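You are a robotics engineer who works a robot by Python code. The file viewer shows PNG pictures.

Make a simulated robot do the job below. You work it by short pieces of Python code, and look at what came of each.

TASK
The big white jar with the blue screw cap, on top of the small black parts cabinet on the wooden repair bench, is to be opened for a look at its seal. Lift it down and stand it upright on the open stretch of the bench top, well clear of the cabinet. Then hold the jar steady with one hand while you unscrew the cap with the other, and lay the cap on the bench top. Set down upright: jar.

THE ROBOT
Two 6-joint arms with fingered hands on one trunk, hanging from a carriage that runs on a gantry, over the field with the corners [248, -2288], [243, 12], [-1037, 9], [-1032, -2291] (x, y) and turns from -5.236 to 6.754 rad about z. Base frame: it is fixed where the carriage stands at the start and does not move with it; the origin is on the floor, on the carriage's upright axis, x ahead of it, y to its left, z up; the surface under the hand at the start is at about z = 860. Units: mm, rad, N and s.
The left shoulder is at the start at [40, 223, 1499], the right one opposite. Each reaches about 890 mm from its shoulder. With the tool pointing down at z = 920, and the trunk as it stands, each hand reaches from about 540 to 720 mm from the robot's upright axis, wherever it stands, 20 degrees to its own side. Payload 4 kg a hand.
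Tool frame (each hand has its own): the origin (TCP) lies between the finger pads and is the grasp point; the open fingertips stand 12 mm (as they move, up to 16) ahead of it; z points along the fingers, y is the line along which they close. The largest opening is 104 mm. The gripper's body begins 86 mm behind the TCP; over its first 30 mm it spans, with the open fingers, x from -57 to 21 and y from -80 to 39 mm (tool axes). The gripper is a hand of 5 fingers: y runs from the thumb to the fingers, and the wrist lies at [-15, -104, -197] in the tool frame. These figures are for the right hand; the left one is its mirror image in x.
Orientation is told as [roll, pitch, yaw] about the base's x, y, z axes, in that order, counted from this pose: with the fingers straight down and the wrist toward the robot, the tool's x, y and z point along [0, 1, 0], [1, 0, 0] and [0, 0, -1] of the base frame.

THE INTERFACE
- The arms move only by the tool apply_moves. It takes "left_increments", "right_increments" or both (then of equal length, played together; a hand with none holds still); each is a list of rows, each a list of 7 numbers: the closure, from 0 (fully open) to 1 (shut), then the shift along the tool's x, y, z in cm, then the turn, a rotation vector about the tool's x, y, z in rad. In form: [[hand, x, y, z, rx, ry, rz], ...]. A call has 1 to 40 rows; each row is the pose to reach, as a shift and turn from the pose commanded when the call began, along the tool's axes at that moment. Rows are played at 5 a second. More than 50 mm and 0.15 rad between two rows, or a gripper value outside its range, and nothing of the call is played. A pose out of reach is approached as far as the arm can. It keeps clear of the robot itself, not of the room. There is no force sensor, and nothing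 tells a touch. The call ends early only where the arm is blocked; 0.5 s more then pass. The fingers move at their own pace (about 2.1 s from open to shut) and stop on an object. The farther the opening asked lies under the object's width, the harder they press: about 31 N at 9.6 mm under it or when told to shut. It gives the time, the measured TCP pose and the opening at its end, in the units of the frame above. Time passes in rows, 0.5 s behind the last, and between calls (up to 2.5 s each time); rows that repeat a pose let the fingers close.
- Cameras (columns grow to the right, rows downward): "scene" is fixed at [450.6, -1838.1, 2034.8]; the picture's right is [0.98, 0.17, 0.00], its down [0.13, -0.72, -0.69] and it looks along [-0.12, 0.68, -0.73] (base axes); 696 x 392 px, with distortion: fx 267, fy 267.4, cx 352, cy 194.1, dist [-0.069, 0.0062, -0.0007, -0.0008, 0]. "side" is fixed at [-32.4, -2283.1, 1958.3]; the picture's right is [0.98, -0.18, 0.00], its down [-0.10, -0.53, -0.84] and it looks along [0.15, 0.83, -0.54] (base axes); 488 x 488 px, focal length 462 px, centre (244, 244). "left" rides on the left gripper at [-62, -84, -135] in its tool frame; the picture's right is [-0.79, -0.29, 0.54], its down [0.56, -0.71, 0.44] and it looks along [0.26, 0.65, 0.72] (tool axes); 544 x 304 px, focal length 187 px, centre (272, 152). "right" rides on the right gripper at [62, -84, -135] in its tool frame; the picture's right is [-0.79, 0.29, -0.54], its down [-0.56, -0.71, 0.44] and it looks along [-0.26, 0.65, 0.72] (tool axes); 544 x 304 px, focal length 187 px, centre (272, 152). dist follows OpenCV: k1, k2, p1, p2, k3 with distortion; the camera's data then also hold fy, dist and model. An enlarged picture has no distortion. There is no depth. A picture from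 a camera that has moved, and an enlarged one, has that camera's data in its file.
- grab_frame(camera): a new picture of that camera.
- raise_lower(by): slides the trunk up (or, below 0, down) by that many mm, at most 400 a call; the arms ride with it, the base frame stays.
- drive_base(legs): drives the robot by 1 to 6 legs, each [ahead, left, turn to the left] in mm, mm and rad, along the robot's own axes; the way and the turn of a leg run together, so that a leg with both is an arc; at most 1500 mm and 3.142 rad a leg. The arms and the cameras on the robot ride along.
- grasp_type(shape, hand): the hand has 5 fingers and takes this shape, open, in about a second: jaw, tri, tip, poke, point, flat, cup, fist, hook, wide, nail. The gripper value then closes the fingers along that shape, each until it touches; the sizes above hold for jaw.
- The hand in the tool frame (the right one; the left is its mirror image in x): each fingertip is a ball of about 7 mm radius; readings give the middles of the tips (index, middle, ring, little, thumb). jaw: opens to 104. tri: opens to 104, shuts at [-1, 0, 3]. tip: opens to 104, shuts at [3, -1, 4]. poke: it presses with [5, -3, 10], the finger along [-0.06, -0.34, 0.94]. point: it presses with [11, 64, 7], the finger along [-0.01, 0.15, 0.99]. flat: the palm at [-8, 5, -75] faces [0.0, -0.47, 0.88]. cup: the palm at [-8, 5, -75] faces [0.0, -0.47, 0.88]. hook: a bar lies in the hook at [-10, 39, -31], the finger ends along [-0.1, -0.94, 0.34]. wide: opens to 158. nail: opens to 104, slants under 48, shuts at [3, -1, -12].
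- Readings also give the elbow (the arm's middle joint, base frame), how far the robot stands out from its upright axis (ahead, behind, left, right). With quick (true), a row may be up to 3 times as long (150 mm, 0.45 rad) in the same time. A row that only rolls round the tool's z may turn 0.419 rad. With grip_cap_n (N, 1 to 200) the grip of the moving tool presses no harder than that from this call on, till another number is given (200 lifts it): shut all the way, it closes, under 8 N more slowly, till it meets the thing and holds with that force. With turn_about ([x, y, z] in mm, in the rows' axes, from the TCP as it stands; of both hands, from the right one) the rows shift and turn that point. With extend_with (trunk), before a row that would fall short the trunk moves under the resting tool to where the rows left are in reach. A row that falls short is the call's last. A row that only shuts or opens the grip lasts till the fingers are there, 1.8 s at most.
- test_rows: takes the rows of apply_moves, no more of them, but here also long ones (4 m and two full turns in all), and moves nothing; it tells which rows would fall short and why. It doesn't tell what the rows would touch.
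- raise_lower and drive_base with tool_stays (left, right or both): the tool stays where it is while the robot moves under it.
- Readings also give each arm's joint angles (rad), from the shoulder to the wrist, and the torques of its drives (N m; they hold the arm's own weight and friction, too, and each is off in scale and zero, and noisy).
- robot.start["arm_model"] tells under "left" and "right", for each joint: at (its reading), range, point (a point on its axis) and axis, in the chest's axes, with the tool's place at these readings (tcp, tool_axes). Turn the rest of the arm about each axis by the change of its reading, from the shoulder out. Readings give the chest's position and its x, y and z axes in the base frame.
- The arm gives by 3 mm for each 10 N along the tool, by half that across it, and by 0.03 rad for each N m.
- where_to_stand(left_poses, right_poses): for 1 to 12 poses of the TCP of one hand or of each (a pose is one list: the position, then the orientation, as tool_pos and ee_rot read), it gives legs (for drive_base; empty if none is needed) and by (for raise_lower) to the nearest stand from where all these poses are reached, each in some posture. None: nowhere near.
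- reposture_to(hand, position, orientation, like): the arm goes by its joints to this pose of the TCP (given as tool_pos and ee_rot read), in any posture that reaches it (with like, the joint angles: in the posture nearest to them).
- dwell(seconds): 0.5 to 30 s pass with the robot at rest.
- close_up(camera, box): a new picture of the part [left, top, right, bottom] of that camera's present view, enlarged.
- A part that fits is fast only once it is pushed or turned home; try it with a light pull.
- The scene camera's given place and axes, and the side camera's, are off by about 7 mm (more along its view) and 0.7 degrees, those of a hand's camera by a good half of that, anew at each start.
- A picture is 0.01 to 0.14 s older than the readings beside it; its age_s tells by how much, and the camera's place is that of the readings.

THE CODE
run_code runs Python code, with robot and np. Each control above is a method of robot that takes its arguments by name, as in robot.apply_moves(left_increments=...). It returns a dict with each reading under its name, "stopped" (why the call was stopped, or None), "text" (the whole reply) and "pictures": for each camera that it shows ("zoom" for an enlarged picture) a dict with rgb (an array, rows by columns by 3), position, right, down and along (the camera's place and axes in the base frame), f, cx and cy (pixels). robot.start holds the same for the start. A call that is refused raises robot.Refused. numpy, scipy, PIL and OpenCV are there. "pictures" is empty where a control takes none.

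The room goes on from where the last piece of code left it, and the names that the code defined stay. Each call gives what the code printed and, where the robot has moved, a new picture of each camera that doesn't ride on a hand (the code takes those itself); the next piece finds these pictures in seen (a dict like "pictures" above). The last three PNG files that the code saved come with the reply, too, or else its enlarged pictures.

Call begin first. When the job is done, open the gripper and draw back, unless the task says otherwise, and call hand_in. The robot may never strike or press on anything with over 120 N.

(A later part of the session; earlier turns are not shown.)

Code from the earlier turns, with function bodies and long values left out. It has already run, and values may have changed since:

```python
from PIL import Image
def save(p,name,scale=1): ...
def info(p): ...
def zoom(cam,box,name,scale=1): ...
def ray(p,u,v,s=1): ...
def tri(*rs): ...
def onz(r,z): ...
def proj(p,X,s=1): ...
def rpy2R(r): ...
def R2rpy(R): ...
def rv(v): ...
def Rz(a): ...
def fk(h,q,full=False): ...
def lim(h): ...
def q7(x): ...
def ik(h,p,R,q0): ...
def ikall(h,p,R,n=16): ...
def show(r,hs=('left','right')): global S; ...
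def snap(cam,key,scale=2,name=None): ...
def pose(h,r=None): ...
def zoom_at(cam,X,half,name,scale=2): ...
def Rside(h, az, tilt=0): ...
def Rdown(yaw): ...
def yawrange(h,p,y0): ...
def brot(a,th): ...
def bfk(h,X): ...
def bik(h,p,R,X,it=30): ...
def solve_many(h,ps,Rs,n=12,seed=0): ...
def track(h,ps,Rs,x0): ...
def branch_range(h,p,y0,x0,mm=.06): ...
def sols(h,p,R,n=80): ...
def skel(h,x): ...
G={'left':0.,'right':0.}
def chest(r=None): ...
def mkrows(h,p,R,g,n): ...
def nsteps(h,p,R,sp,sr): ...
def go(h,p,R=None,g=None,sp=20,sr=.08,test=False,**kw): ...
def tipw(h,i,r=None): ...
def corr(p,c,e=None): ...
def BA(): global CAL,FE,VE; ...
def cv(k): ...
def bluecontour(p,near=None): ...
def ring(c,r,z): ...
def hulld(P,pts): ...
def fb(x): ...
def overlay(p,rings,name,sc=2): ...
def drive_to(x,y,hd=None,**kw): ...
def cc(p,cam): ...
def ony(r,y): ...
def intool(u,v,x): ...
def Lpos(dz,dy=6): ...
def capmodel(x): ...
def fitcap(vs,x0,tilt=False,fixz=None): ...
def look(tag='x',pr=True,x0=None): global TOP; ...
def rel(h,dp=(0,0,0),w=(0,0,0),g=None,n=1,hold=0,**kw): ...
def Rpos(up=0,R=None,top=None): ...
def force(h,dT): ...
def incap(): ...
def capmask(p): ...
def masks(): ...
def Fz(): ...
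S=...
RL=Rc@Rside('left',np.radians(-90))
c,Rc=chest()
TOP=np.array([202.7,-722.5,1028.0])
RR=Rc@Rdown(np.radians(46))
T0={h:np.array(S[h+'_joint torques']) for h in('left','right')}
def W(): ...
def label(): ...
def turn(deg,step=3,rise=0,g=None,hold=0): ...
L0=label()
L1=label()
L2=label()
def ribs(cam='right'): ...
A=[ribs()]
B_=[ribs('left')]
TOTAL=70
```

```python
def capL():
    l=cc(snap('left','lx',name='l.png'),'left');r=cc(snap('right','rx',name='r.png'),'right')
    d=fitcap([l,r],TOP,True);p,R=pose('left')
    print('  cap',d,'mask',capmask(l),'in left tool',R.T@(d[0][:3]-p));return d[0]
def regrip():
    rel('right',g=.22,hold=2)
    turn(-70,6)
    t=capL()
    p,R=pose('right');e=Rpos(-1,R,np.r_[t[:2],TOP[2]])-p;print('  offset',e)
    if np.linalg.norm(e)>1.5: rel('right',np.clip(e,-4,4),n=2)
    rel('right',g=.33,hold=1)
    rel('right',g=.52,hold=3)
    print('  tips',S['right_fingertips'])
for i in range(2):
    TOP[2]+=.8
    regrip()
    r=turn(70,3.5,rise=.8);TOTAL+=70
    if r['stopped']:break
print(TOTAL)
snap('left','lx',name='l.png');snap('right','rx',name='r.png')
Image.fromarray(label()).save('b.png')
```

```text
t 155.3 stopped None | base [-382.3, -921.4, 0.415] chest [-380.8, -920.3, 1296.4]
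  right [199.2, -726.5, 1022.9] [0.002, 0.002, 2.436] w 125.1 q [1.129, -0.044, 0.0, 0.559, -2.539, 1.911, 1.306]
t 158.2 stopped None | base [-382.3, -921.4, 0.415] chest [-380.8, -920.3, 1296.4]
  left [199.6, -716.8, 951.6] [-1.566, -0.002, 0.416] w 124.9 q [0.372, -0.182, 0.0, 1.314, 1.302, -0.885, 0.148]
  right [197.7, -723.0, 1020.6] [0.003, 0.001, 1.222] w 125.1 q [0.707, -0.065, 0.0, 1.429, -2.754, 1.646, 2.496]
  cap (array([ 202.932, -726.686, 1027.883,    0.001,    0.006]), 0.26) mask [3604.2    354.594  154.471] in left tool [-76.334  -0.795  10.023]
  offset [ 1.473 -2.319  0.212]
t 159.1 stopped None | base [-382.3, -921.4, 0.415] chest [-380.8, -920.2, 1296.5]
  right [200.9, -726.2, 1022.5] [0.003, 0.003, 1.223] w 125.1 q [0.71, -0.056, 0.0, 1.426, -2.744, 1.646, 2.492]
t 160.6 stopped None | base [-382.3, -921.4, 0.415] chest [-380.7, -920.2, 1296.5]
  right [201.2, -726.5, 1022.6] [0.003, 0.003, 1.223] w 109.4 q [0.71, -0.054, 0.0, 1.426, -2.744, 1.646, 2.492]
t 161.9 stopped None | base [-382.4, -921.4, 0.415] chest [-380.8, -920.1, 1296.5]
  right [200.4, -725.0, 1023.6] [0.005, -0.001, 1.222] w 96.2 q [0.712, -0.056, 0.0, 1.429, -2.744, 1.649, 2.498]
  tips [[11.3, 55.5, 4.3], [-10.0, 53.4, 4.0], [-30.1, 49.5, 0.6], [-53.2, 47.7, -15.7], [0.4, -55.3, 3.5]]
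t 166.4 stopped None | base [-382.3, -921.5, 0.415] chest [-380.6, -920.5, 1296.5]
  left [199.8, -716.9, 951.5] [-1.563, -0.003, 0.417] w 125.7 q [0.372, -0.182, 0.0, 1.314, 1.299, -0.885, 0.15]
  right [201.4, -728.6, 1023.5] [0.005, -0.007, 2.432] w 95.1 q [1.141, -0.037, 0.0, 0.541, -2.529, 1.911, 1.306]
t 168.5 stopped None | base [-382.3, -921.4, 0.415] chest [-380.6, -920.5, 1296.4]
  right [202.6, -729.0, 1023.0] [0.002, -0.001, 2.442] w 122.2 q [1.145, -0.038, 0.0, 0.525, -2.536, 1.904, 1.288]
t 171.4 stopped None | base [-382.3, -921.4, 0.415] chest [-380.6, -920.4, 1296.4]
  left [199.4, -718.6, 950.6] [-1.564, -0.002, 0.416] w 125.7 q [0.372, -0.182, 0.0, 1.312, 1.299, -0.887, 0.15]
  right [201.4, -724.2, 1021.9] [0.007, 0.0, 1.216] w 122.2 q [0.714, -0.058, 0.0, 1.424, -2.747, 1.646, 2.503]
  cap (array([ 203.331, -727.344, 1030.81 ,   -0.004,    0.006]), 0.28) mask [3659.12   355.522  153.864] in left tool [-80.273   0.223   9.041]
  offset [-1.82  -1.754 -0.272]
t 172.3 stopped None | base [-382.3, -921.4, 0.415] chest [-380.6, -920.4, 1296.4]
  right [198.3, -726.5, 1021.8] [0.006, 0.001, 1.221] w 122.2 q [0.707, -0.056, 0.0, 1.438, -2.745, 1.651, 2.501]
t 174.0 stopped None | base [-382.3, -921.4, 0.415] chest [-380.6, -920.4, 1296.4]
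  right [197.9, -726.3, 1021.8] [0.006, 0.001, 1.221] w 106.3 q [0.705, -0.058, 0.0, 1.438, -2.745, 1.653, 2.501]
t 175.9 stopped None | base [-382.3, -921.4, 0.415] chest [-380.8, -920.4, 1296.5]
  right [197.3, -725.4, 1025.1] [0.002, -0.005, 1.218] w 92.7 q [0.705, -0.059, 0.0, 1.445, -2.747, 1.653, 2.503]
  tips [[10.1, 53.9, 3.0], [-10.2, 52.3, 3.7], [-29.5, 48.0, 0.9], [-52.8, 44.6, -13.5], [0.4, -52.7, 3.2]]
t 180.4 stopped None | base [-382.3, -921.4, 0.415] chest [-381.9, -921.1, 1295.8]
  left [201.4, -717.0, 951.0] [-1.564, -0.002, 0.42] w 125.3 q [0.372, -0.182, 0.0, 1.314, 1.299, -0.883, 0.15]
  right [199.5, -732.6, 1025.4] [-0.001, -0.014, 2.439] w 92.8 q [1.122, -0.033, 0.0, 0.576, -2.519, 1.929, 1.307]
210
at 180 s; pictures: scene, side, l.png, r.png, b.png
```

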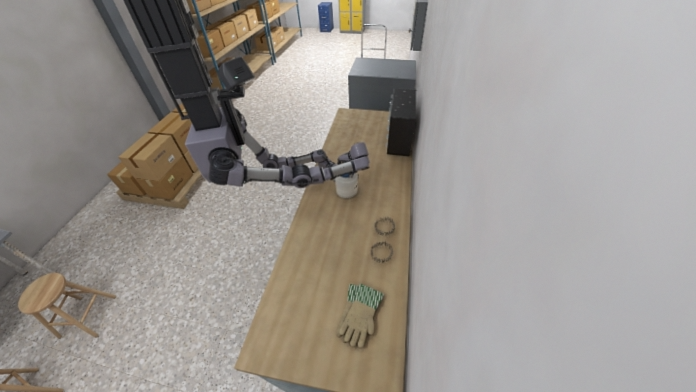

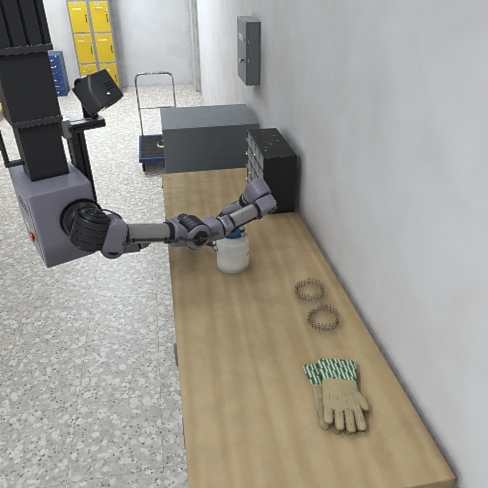

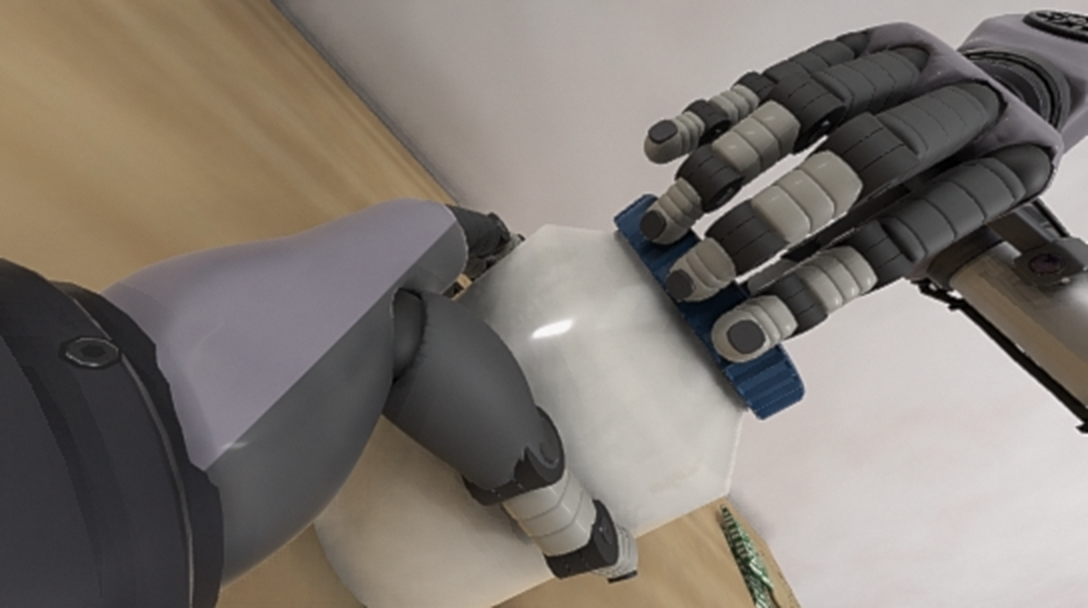

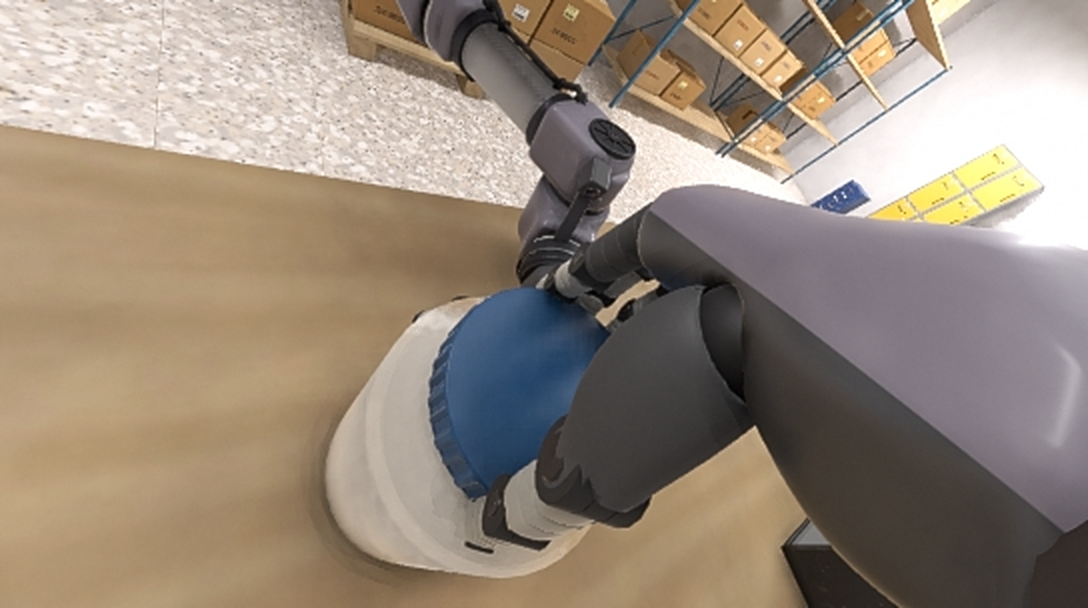

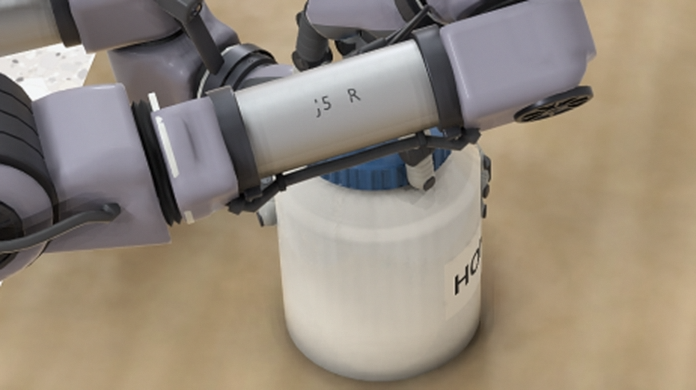

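```python
def pulltest(d=4):
    a=ribs('left');t0=np.array(S['right_joint torques']);t0l=np.array(S['left_joint torques']);z0=S['right_tool_pos'][2]
    rel('right',[0,0,d],n=3,hold=1)
    b=ribs('left')
    print('  pull: dz',S['right_tool_pos'][2]-z0,'dT',np.array(S['right_joint torques'])-t0,'left',force('left',np.array(S['left_joint torques'])-t0l))
    Image.fromarray(np.hstack([a,b])).resize((1632,456),Image.LANCZOS).save('m.png')
TOP[2]+=.8
regrip()
r=turn(70,3.5,rise=.8);TOTAL+=70
pulltest()
```

```text
t 182.5 stopped None | base [-382.3, -921.4, 0.415] chest [-381.8, -920.6, 1295.8]
  right [199.3, -730.0, 1022.8] [0.003, -0.001, 2.44] w 123.3 q [1.124, -0.038, 0.0, 0.571, -2.532, 1.925, 1.306]
t 185.4 stopped None | base [-382.3, -921.4, 0.415] chest [-381.8, -920.6, 1295.7]
  left [201.3, -716.9, 951.1] [-1.564, -0.003, 0.416] w 125.3 q [0.372, -0.182, 0.0, 1.314, 1.299, -0.883, 0.15]
  right [200.5, -726.6, 1023.6] [0.003, 0.0, 1.219] w 123.3 q [0.707, -0.056, 0.0, 1.436, -2.745, 1.651, 2.499]
  cap (array([ 203.473, -728.303, 1030.407,   -0.001,   -0.001]), 0.28) mask [3647.32   356.827  153.622] in left tool [-79.389  -2.383  10.769]
  offset [-0.782 -0.325 -1.188]
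t 186.9 stopped None | base [-382.3, -921.4, 0.415] chest [-381.8, -920.6, 1295.7]
  right [200.9, -727.0, 1023.9] [0.004, 0.0, 1.223] w 106.7 q [0.709, -0.054, 0.0, 1.435, -2.744, 1.651, 2.498]
t 188.8 stopped None | base [-382.3, -921.4, 0.415] chest [-382.1, -920.7, 1295.8]
  right [199.0, -726.3, 1023.8] [0.003, -0.002, 1.217] w 91.7 q [0.705, -0.054, 0.0, 1.442, -2.745, 1.653, 2.499]
  tips [[9.2, 53.1, 3.6], [-10.3, 54.9, 4.3], [-29.8, 49.4, 0.6], [-52.8, 47.2, -13.9], [-0.2, -51.2, 2.8]]
t 193.3 stopped None | base [-382.3, -921.4, 0.415] chest [-382.1, -921.0, 1295.7]
  left [198.6, -718.0, 951.3] [-1.566, -0.003, 0.416] w 125.5 q [0.372, -0.18, 0.0, 1.314, 1.302, -0.888, 0.15]
  right [199.9, -734.2, 1023.4] [-0.001, 0.0, 2.437] w 91.3 q [1.119, -0.033, 0.0, 0.586, -2.529, 1.929, 1.309]
t 194.6 stopped None | base [-382.3, -921.4, 0.415] chest [-382.3, -921.2, 1295.7]
  right [198.2, -732.5, 1028.2] [-0.001, 0.002, 2.439] w 92.3 q [1.121, -0.035, 0.0, 0.593, -2.529, 1.937, 1.316]
  pull: dz 4.800000000000068 dT [ 0.34 -0.17 -0.15  0.56  0.41  0.07  0.03] left [ 1.146  2.032 -0.565 -0.118 -0.402 -0.264]
at 195 s; pictures: scene, side, l.png, r.png, m.png
```

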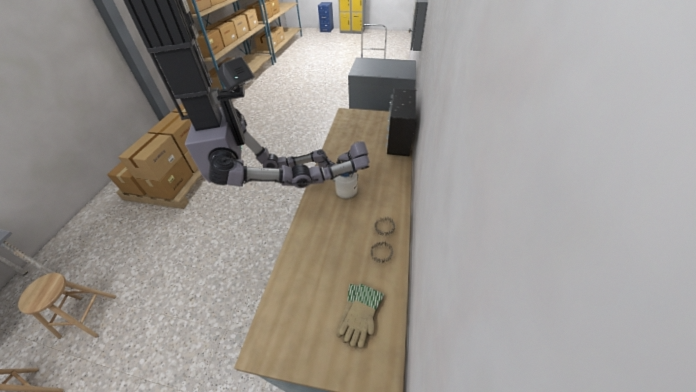

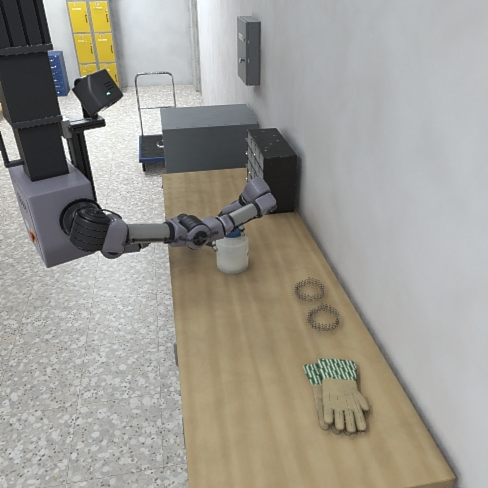

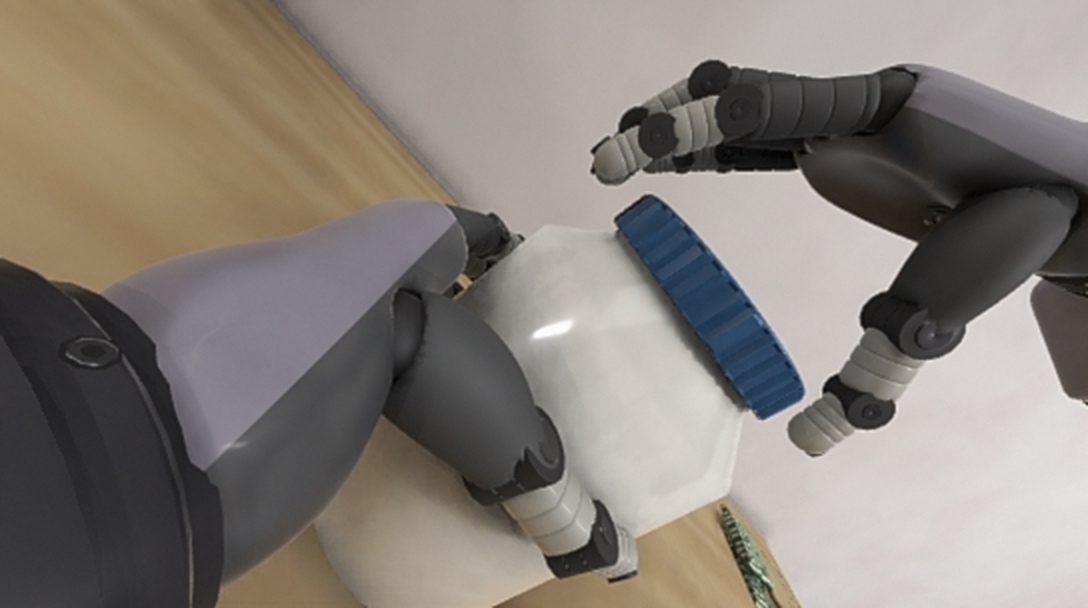

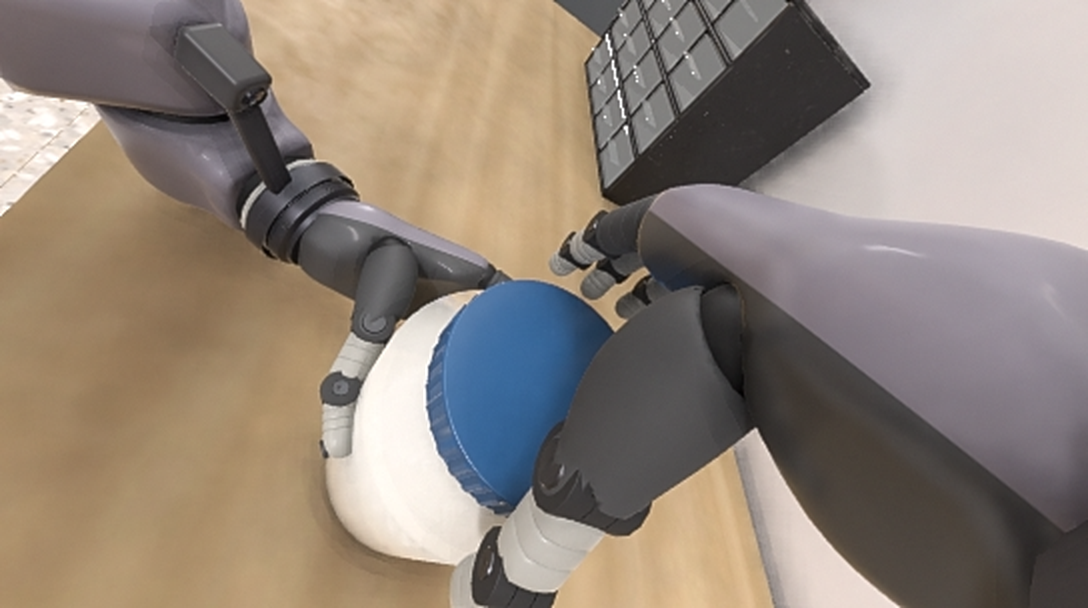

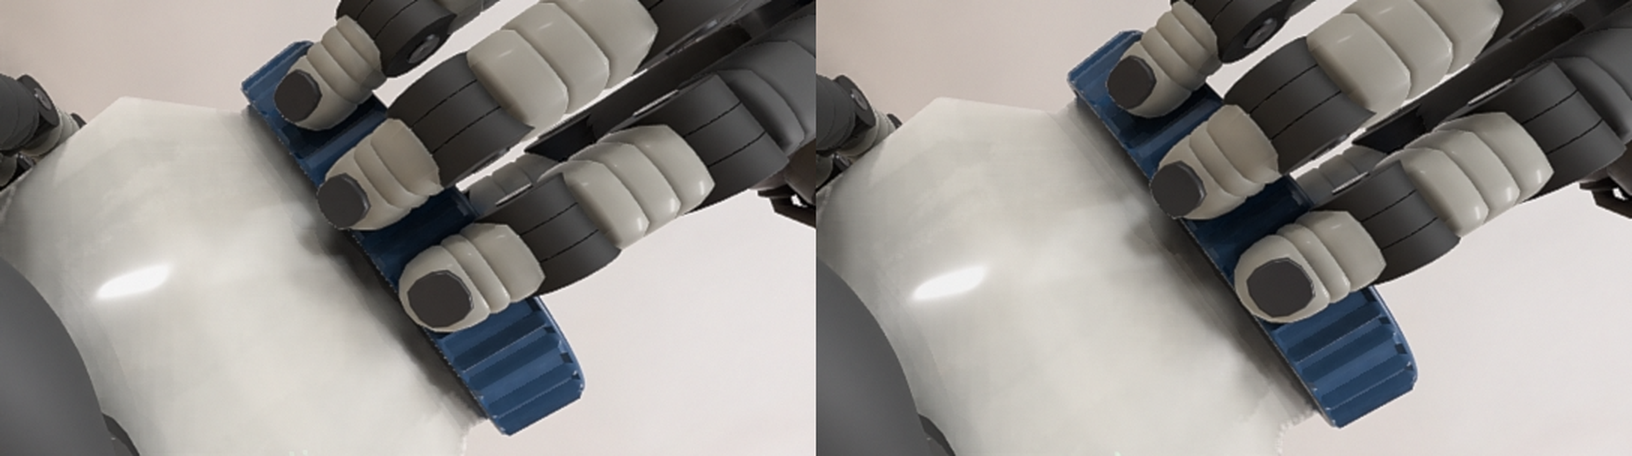

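```python
pulltest(6)
im1=np.array(Image.open('m.png'))
pulltest(12)
im2=np.array(Image.open('m.png'))
Image.fromarray(np.hstack([im1[:,816:],im2[:,816:]])).save('m.png')
snap('left','lx',name='l.png');snap('right','rx',name='r.png')
```

```text
t 195.9 stopped None | base [-382.3, -921.4, 0.415] chest [-382.2, -921.2, 1295.8]
  right [200.2, -732.3, 1034.5] [-0.001, 0.002, 2.435] w 91.1 q [1.129, -0.037, 0.0, 0.599, -2.527, 1.946, 1.326]
  pull: dz 6.2999999999999545 dT [ 0.63 -0.09 -0.16 -0.36  0.12  0.19  0.  ] left [-3.76  -3.139  2.493  0.373  0.774  1.338]
t 197.2 stopped None | base [-382.3, -921.4, 0.415] chest [-382.3, -921.0, 1295.8]
  right [199.6, -727.9, 1047.3] [-0.001, 0.002, 2.439] w 91.6 q [1.15, -0.04, 0.0, 0.592, -2.524, 1.955, 1.335]
  pull: dz 12.799999999999955 dT [-0.83  1.96  0.13 -0.12 -0.64  0.09  0.02] left [ 2.254  2.577 -0.557 -0.018 -0.093 -0.565]
at 197 s; pictures: scene, side, m.png, l.png, r.png
```

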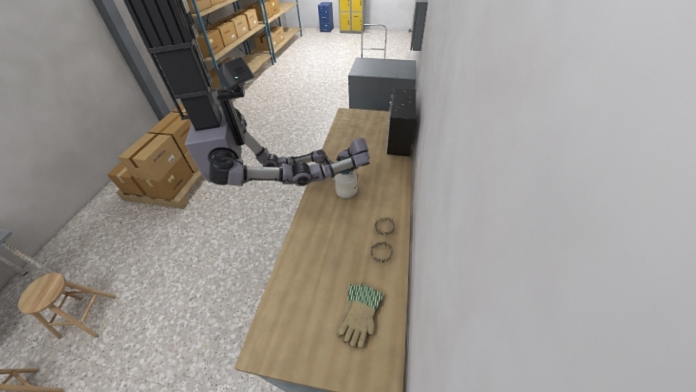

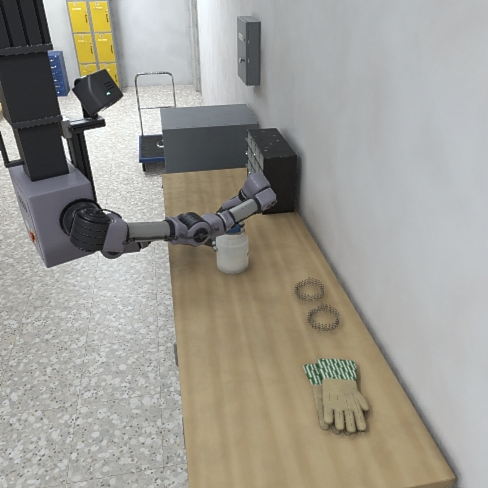

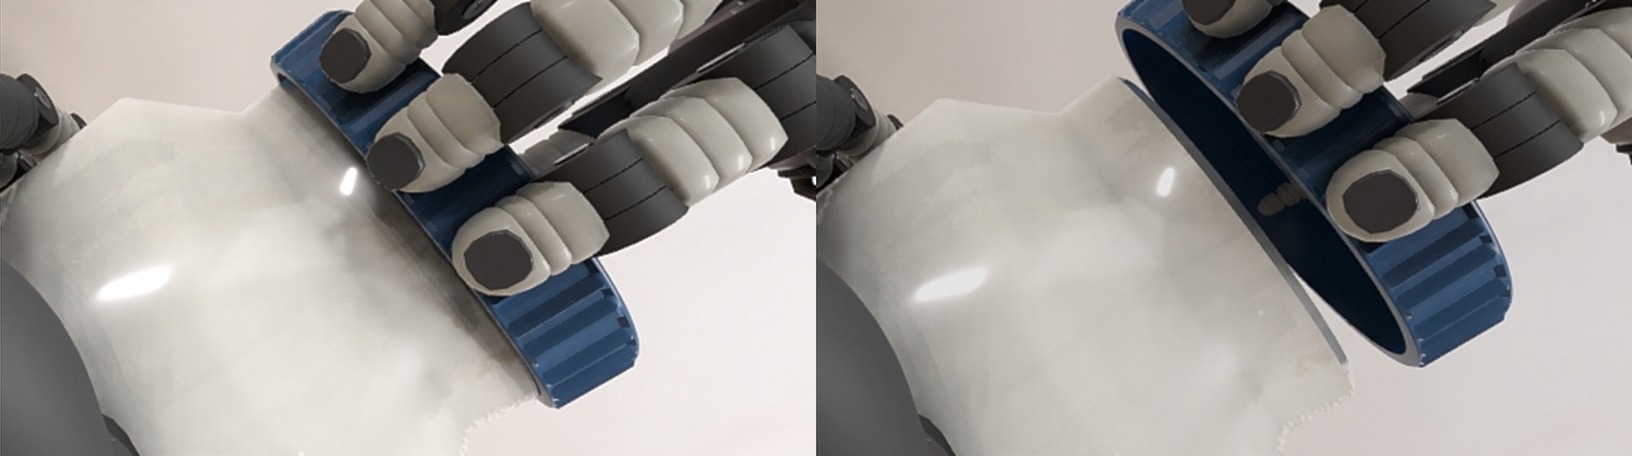

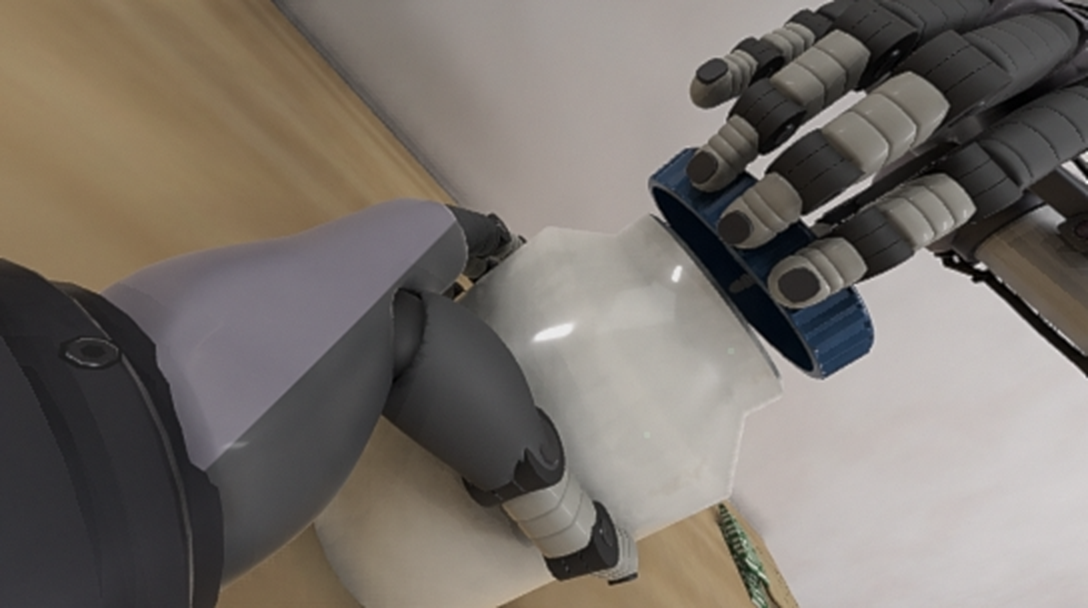

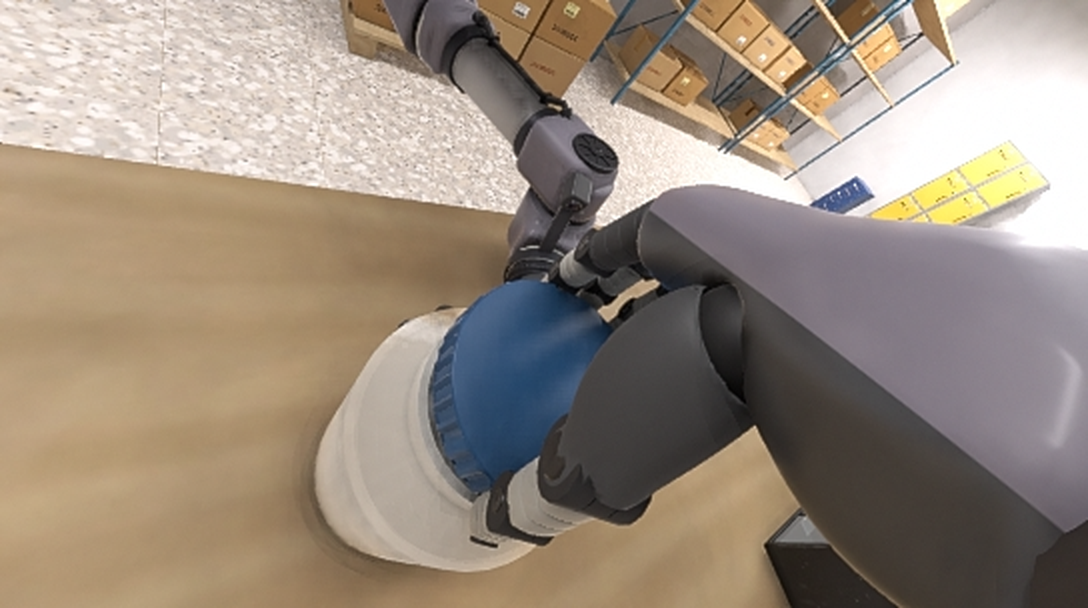

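```python
def capR():
    l=cc(snap('left','lx',name='l.png'),'left');r=cc(snap('right','rx',name='r.png'),'right')
    p,R=pose('right')
    d=fitcap([r],p+[0,0,6],True);n=rv([d[0][3],d[0][4],0])@[0,0,1]
    print('cap',d,'in tool',R.T@(d[0][:3]-p),'normal in tool',R.T@n,capmask(r),S['right_fingertips'])
    return d[0],l,r
d,l,r_=capR()
overlay(l,[capmodel(d)],'l.png');overlay(r_,[capmodel(d)],'r.png')
b=zoom_at('scene',TOP,18,'b.png',1.5)
```

```text
cap (array([ 201.237, -721.584, 1051.786,   -0.054,    0.078]), 0.43) in tool [-5.883  2.823 -4.486] normal in tool [-0.093 -0.027 -0.995] [6370.521  265.623  179.087] [[9.9, 51.7, 3.4], [-10.0, 54.6, 3.7], [-30.3, 50.5, 1.1], [-52.8, 47.2, -13.9], [-0.2, -51.2, 3.3]]
at 197 s; pictures: l.png, r.png, b.png
```

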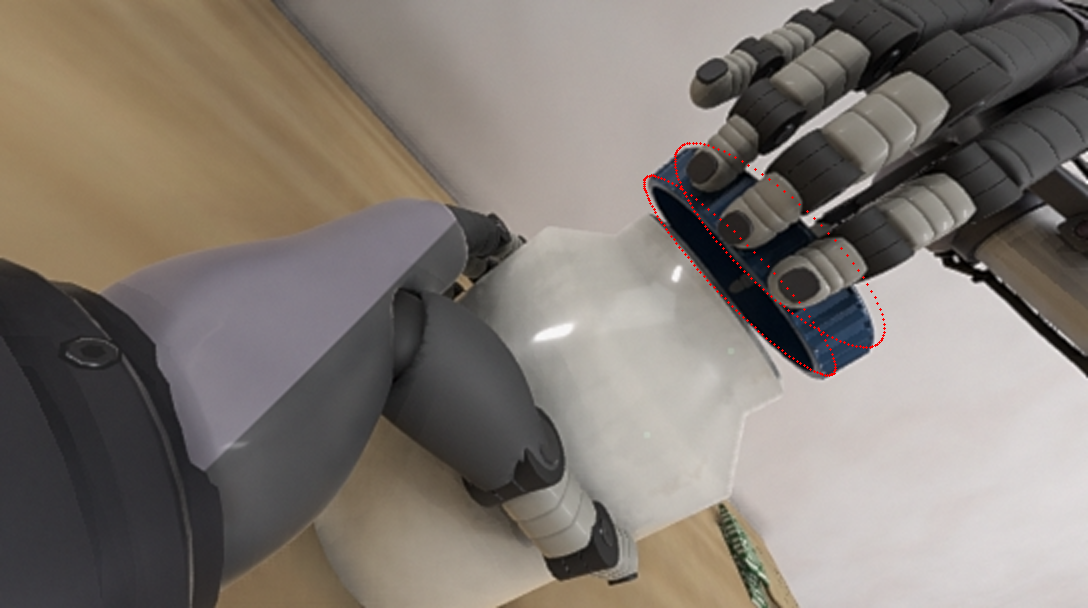

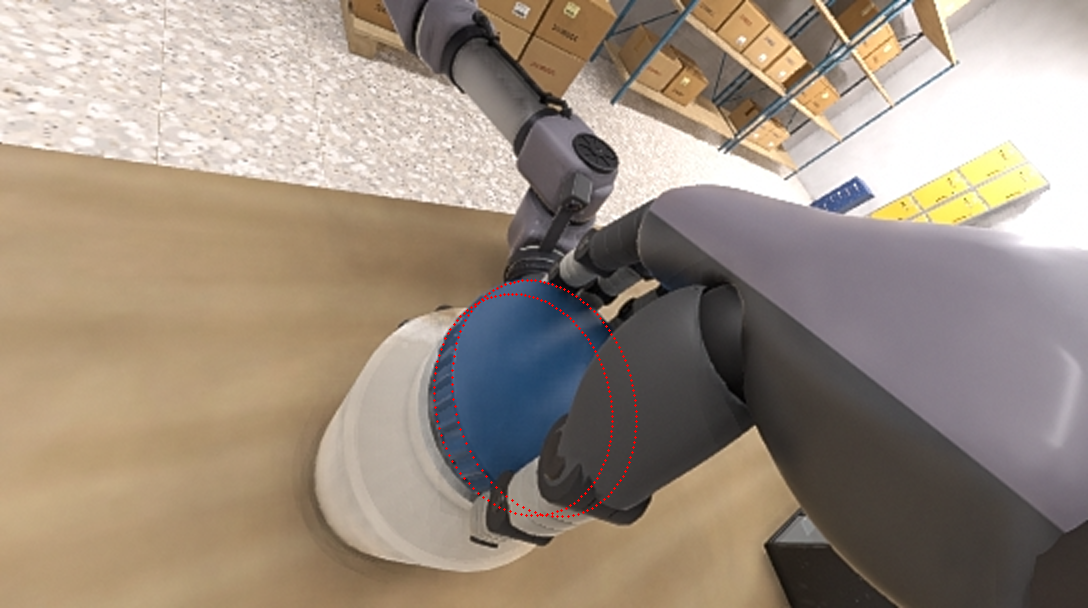

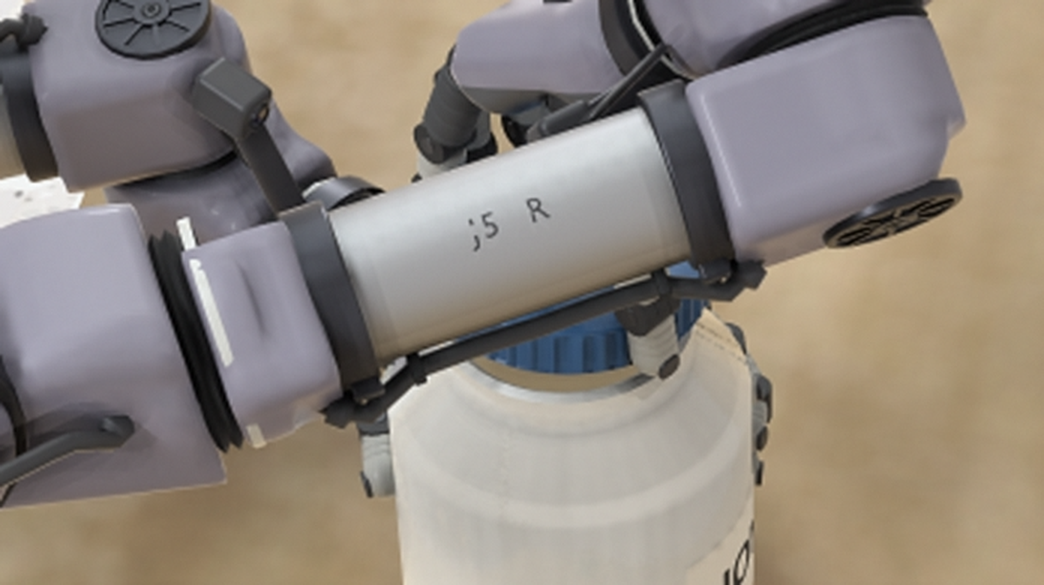

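```python
c,Rc=chest()
SPOT=np.array([235,-945,0.])
RP=Rc@Rdown(np.radians(70))
for x,m,s in sols('right',Rc.T@(SPOT+[0,0,872]-c),Rdown(np.radians(70))):
    print(x,m,{k:np.round(c+Rc@v).astype(int).tolist() for k,v in skel('right',x).items()})
rel('right',[0,0,10],n=2)
r=turn(-46,5,rise=18)
d,l,r_=capR()
print(go('right',SPOT+[0,0,1075],RP,test=True))
```

```text
[ 0.521  0.406  1.095 -2.155  1.533  1.75 ] 0.47415121059629706 {'el': [-32, -1158, 1037], 'fa': [68, -1145, 1016], 'tube': [272, -1096, 1032], 'wr': [257, -1048, 1069], 'fl': [255, -1015, 1025]}
[ 0.49   0.249  1.456  0.849 -1.691 -1.095] 0.31595472244398204 {'el': [-53, -1112, 1016], 'fa': [45, -1080, 1025], 'tube': [225, -1006, 1103], 'wr': [257, -1048, 1069], 'fl': [255, -1015, 1025]}
t 198.3 stopped None | base [-382.3, -921.4, 0.415] chest [-382.3, -921.0, 1295.7]
  right [200.5, -729.1, 1054.6] [-0.001, 0.002, 2.437] w 91.8 q [1.164, -0.04, 0.0, 0.595, -2.519, 1.969, 1.346]
t 201.5 stopped None | base [-382.3, -921.4, 0.415] chest [-382.3, -921.1, 1295.8]
  left [198.9, -719.7, 952.1] [-1.566, -0.003, 0.411] w 126.2 q [0.372, -0.182, 0.0, 1.311, 1.304, -0.89, 0.147]
  right [198.7, -727.4, 1073.1] [0.0, 0.004, 1.642] w 91.7 q [0.897, -0.024, 0.0, 1.22, -2.543, 1.813, 2.173]
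cap (array([ 206.018, -722.327, 1075.842,    0.056,    0.101]), 0.33) in tool [-7.66   4.528 -2.76 ] normal in tool [-0.097 -0.067 -0.993] [6104.24   255.244  187.033] [[9.9, 51.7, 3.4], [-9.8, 54.8, 5.4], [-30.3, 50.5, 1.1], [-52.8, 47.2, -13.9], [-0.5, -51.2, 2.2]]
every row is in reach
right fingertips at the last pose, as now bent (base frame): [[220.0, -894.0, 1072.0], [240.0, -890.0, 1071.0], [260.0, -893.0, 1075.0], [283.0, -895.0, 1089.0], [237.0, -996.0, 1072.0]]
at 202 s; pictures: scene, side, l.png, r.png
```

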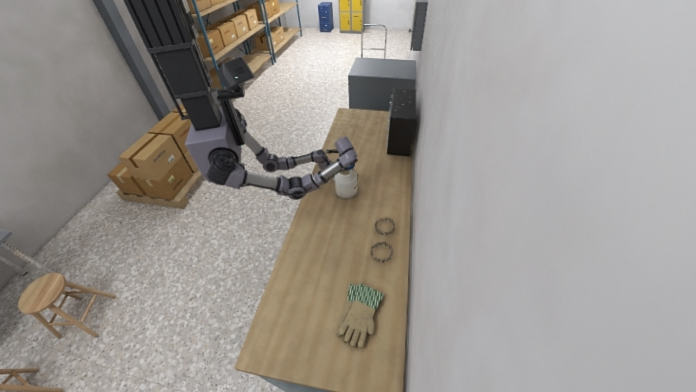

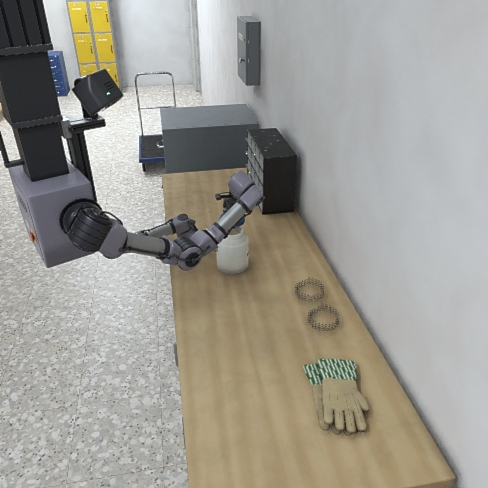

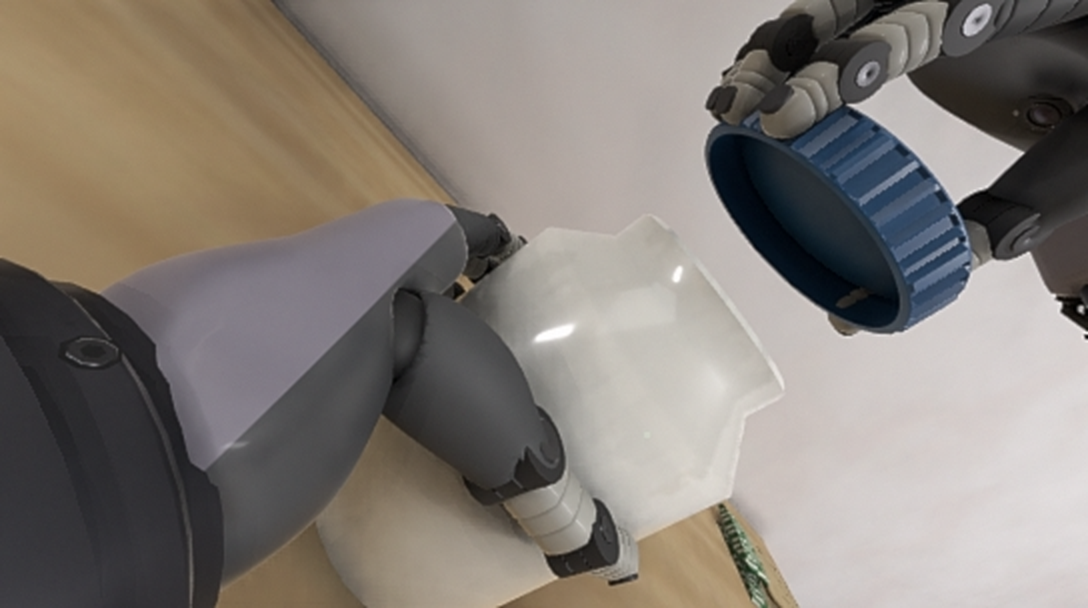

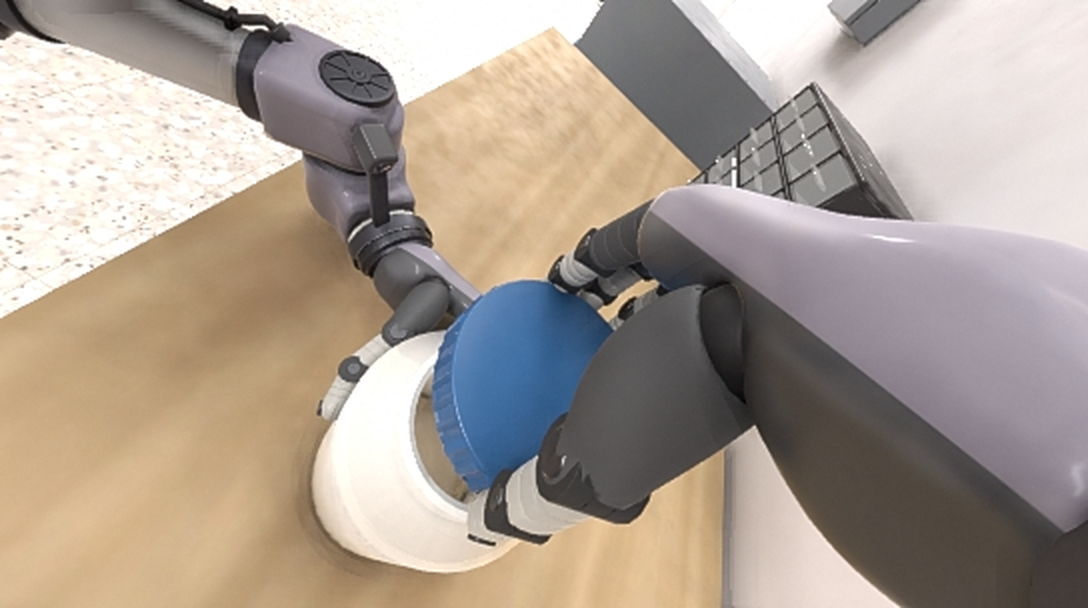

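```python
p,R=pose('right')
d2,e=fitcap([l,r_],p+[0,0,5],True);n=rv([d2[3],d2[4],0])@[0,0,1]
NT=R.T@n;CT=R.T@(d2[:3]-p);print(d2,e,NT,CT)
go('right',SPOT+[0,0,1075],RP,sp=18)
nw=RP@NT;ax=np.cross(nw,[0,0,1]);RP2=rv(ax*.85)@RP
go('right',SPOT+[0,0,898],RP2,sp=16,sr=.03)
d,l,r_=capR()
d2,e=fitcap([l,r_],pose('right')[0]+[0,0,5],True);print(d2,e,[tipw('right',i)[2].round(1) for i in range(5)])
b=zoom_at('side',SPOT+[0,0,890],40,'b.png')
```

```text
[ 205.265 -723.735 1079.904   -0.027    0.041] 0.41 [-0.043  0.02  -0.999] [-6.81   3.162 -6.817]
t 204.6 stopped None | base [-382.3, -921.4, 0.415] chest [-382.3, -921.0, 1295.7]
  right [234.6, -945.6, 1075.6] [0.0, 0.003, 1.635] w 91.4 q [0.768, 0.48, 0.0, 1.349, -2.073, 1.89, 2.098]
t 207.5 stopped None | base [-382.3, -921.4, 0.415] chest [-382.3, -921.0, 1295.8]
  right [234.5, -945.0, 899.0] [-0.034, -0.018, 1.635] w 91.4 q [0.503, 0.428, 0.0, 1.192, -2.122, 1.548, 1.799]
cap (array([ 240.468, -939.039,  903.458,    0.047,    0.04 ]), 0.27) in tool [-6.482  5.645 -4.139] normal in tool [-0.071 -0.031 -0.997] [6003.     255.616  187.307] [[9.9, 51.7, 3.4], [-9.8, 54.8, 5.4], [-30.3, 50.5, 1.1], [-52.8, 47.2, -13.9], [-0.5, -51.2, 2.2]]
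[ 240.542 -940.016  904.816    0.041    0.063] 0.38 [np.float64(896.2), np.float64(894.9), np.float64(899.8), np.float64(915.5), np.float64(895.9)]
at 208 s; pictures: scene, side, l.png, r.png, b.png
```

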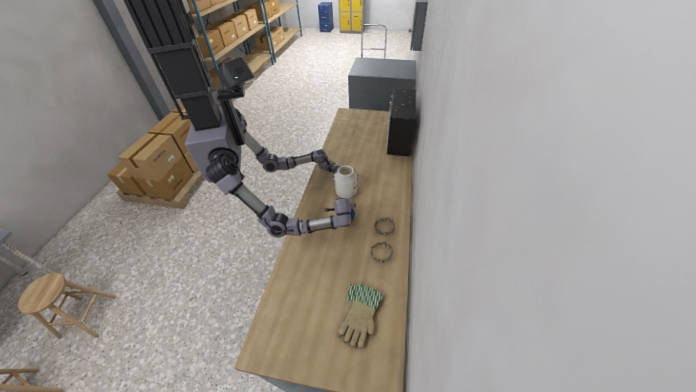

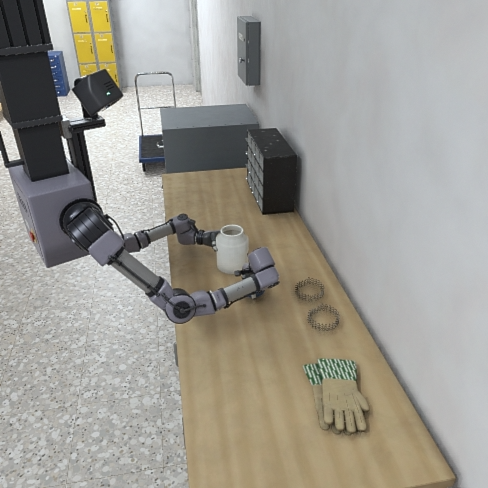

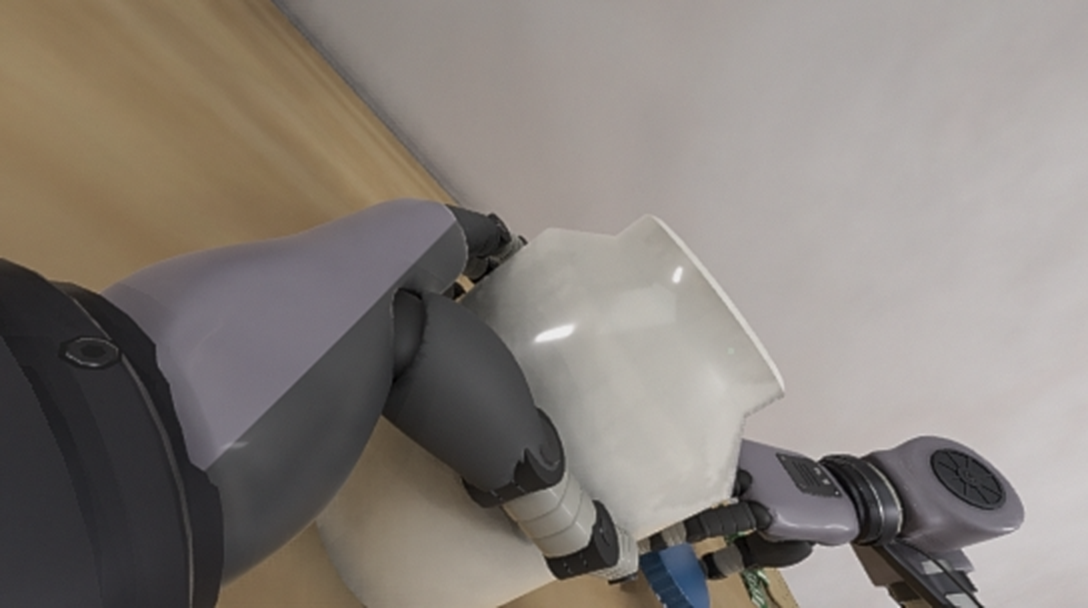

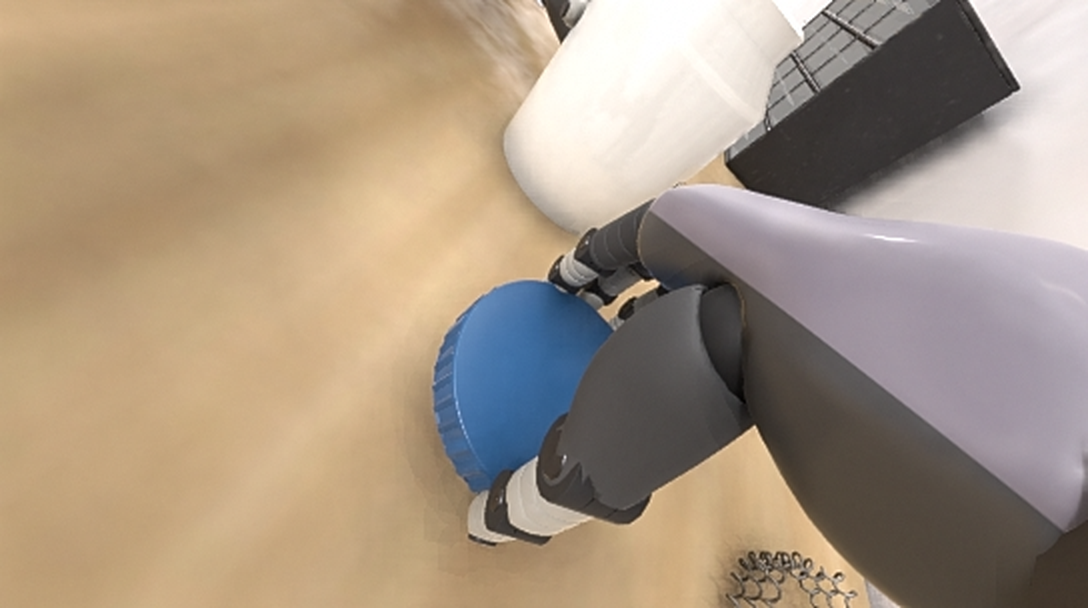

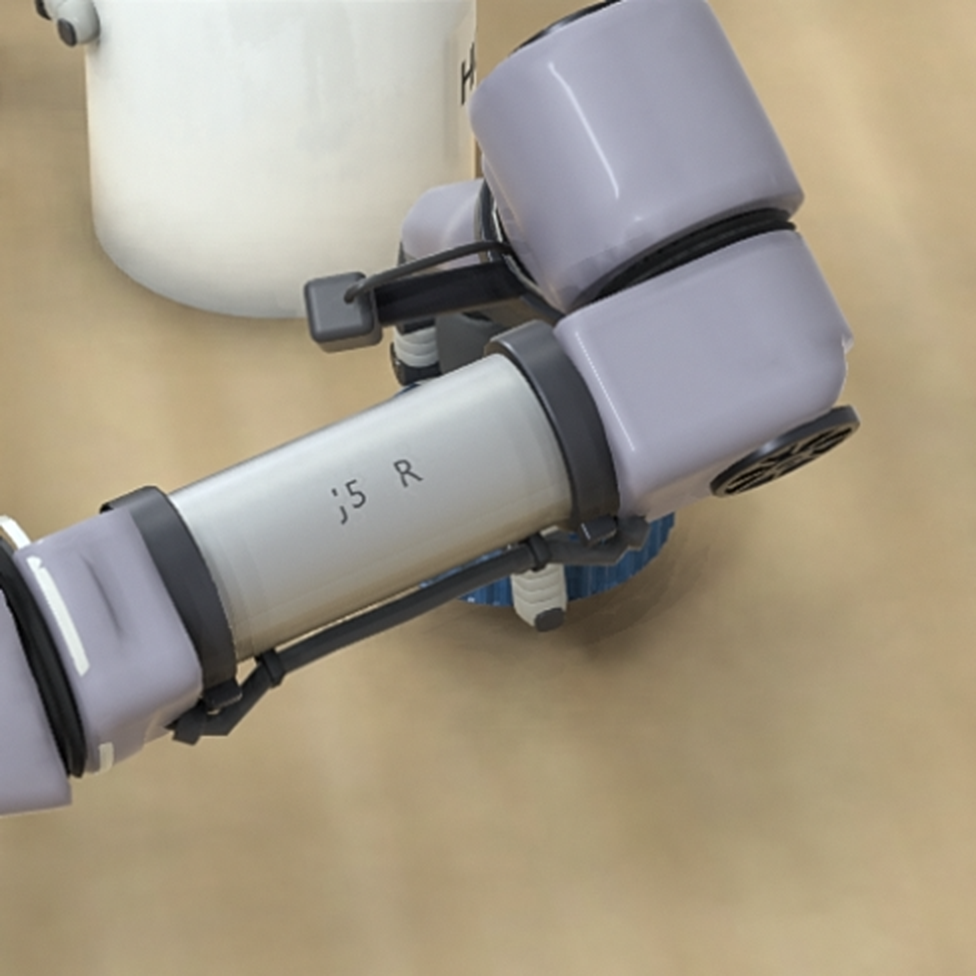

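```python
rel('right',[0,0,-19],n=5)
t0=np.array(S['right_joint torques'])
for i in range(7):
    rel('right',[0,0,-2],n=1,hold=1)
    f=force('right',np.array(S['right_joint torques'])-t0);print('   ',f,capmask(robot.grab_frame(camera='right')['pictures']['right']))
    if f[2]<-4.5 or S['stopped']:break
d,l,r_=capR()
```

```text
t 209.0 stopped None | base [-382.3, -921.4, 0.415] chest [-382.3, -921.0, 1295.7]
  right [233.5, -944.4, 878.7] [-0.035, -0.018, 1.635] w 91.3 q [0.487, 0.419, 0.0, 1.155, -2.128, 1.511, 1.761]
t 209.9 stopped None | base [-382.3, -921.4, 0.415] chest [-382.3, -921.0, 1295.8]
  right [233.7, -944.2, 876.8] [-0.035, -0.018, 1.635] w 91.3 q [0.49, 0.417, 0.0, 1.148, -2.129, 1.508, 1.756]
    [ 0.883  0.834 -0.007 -0.191  0.218  0.155] [5953.8    255.583  187.053]
t 210.8 stopped None | base [-382.3, -921.4, 0.415] chest [-382.3, -921.0, 1295.7]
  right [234.9, -943.4, 875.4] [-0.035, -0.018, 1.635] w 91.3 q [0.487, 0.415, 0.0, 1.143, -2.129, 1.504, 1.752]
    [ 1.696  1.361 -0.08  -0.272  0.401  0.244] [5968.72   255.643  187.053]
t 211.7 stopped None | base [-382.3, -921.4, 0.415] chest [-382.3, -921.0, 1295.7]
  right [233.3, -946.3, 871.6] [-0.035, -0.018, 1.635] w 91.3 q [0.485, 0.414, 0.0, 1.14, -2.131, 1.501, 1.747]
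    [ 2.171  1.368 -0.502 -0.246  0.516  0.319] [5965.24   255.767  187.085]
t 212.6 stopped None | base [-382.3, -921.4, 0.415] chest [-382.2, -921.0, 1295.8]
  right [233.3, -944.1, 870.8] [-0.035, -0.016, 1.635] w 91.2 q [0.483, 0.414, 0.0, 1.141, -2.133, 1.499, 1.747]
    [ 2.827  0.663 -3.075  0.09   0.654  0.367] [5949.92   255.819  187.12 ]
t 213.5 stopped None | base [-382.4, -921.4, 0.415] chest [-382.2, -921.1, 1295.8]
  right [233.7, -943.8, 870.6] [-0.035, -0.016, 1.635] w 91.2 q [0.485, 0.412, 0.0, 1.14, -2.133, 1.497, 1.747]
    [ 4.276  1.243 -8.77  -0.189  0.657  0.373] [5937.16   255.766  187.173]
cap (array([ 241.173, -941.462,  877.57 ,    0.023,    0.02 ]), 0.28) in tool [-7.846  1.965 -6.669] normal in tool [-0.053 -0.009 -0.999] [5954.959  255.745  187.203] [[9.9, 51.7, 3.4], [-9.4, 55.6, 3.9], [-30.3, 50.5, 1.1], [-52.8, 47.2, -13.9], [-0.1, -51.1, 3.2]]
at 214 s; pictures: scene, side, l.png, r.png
```

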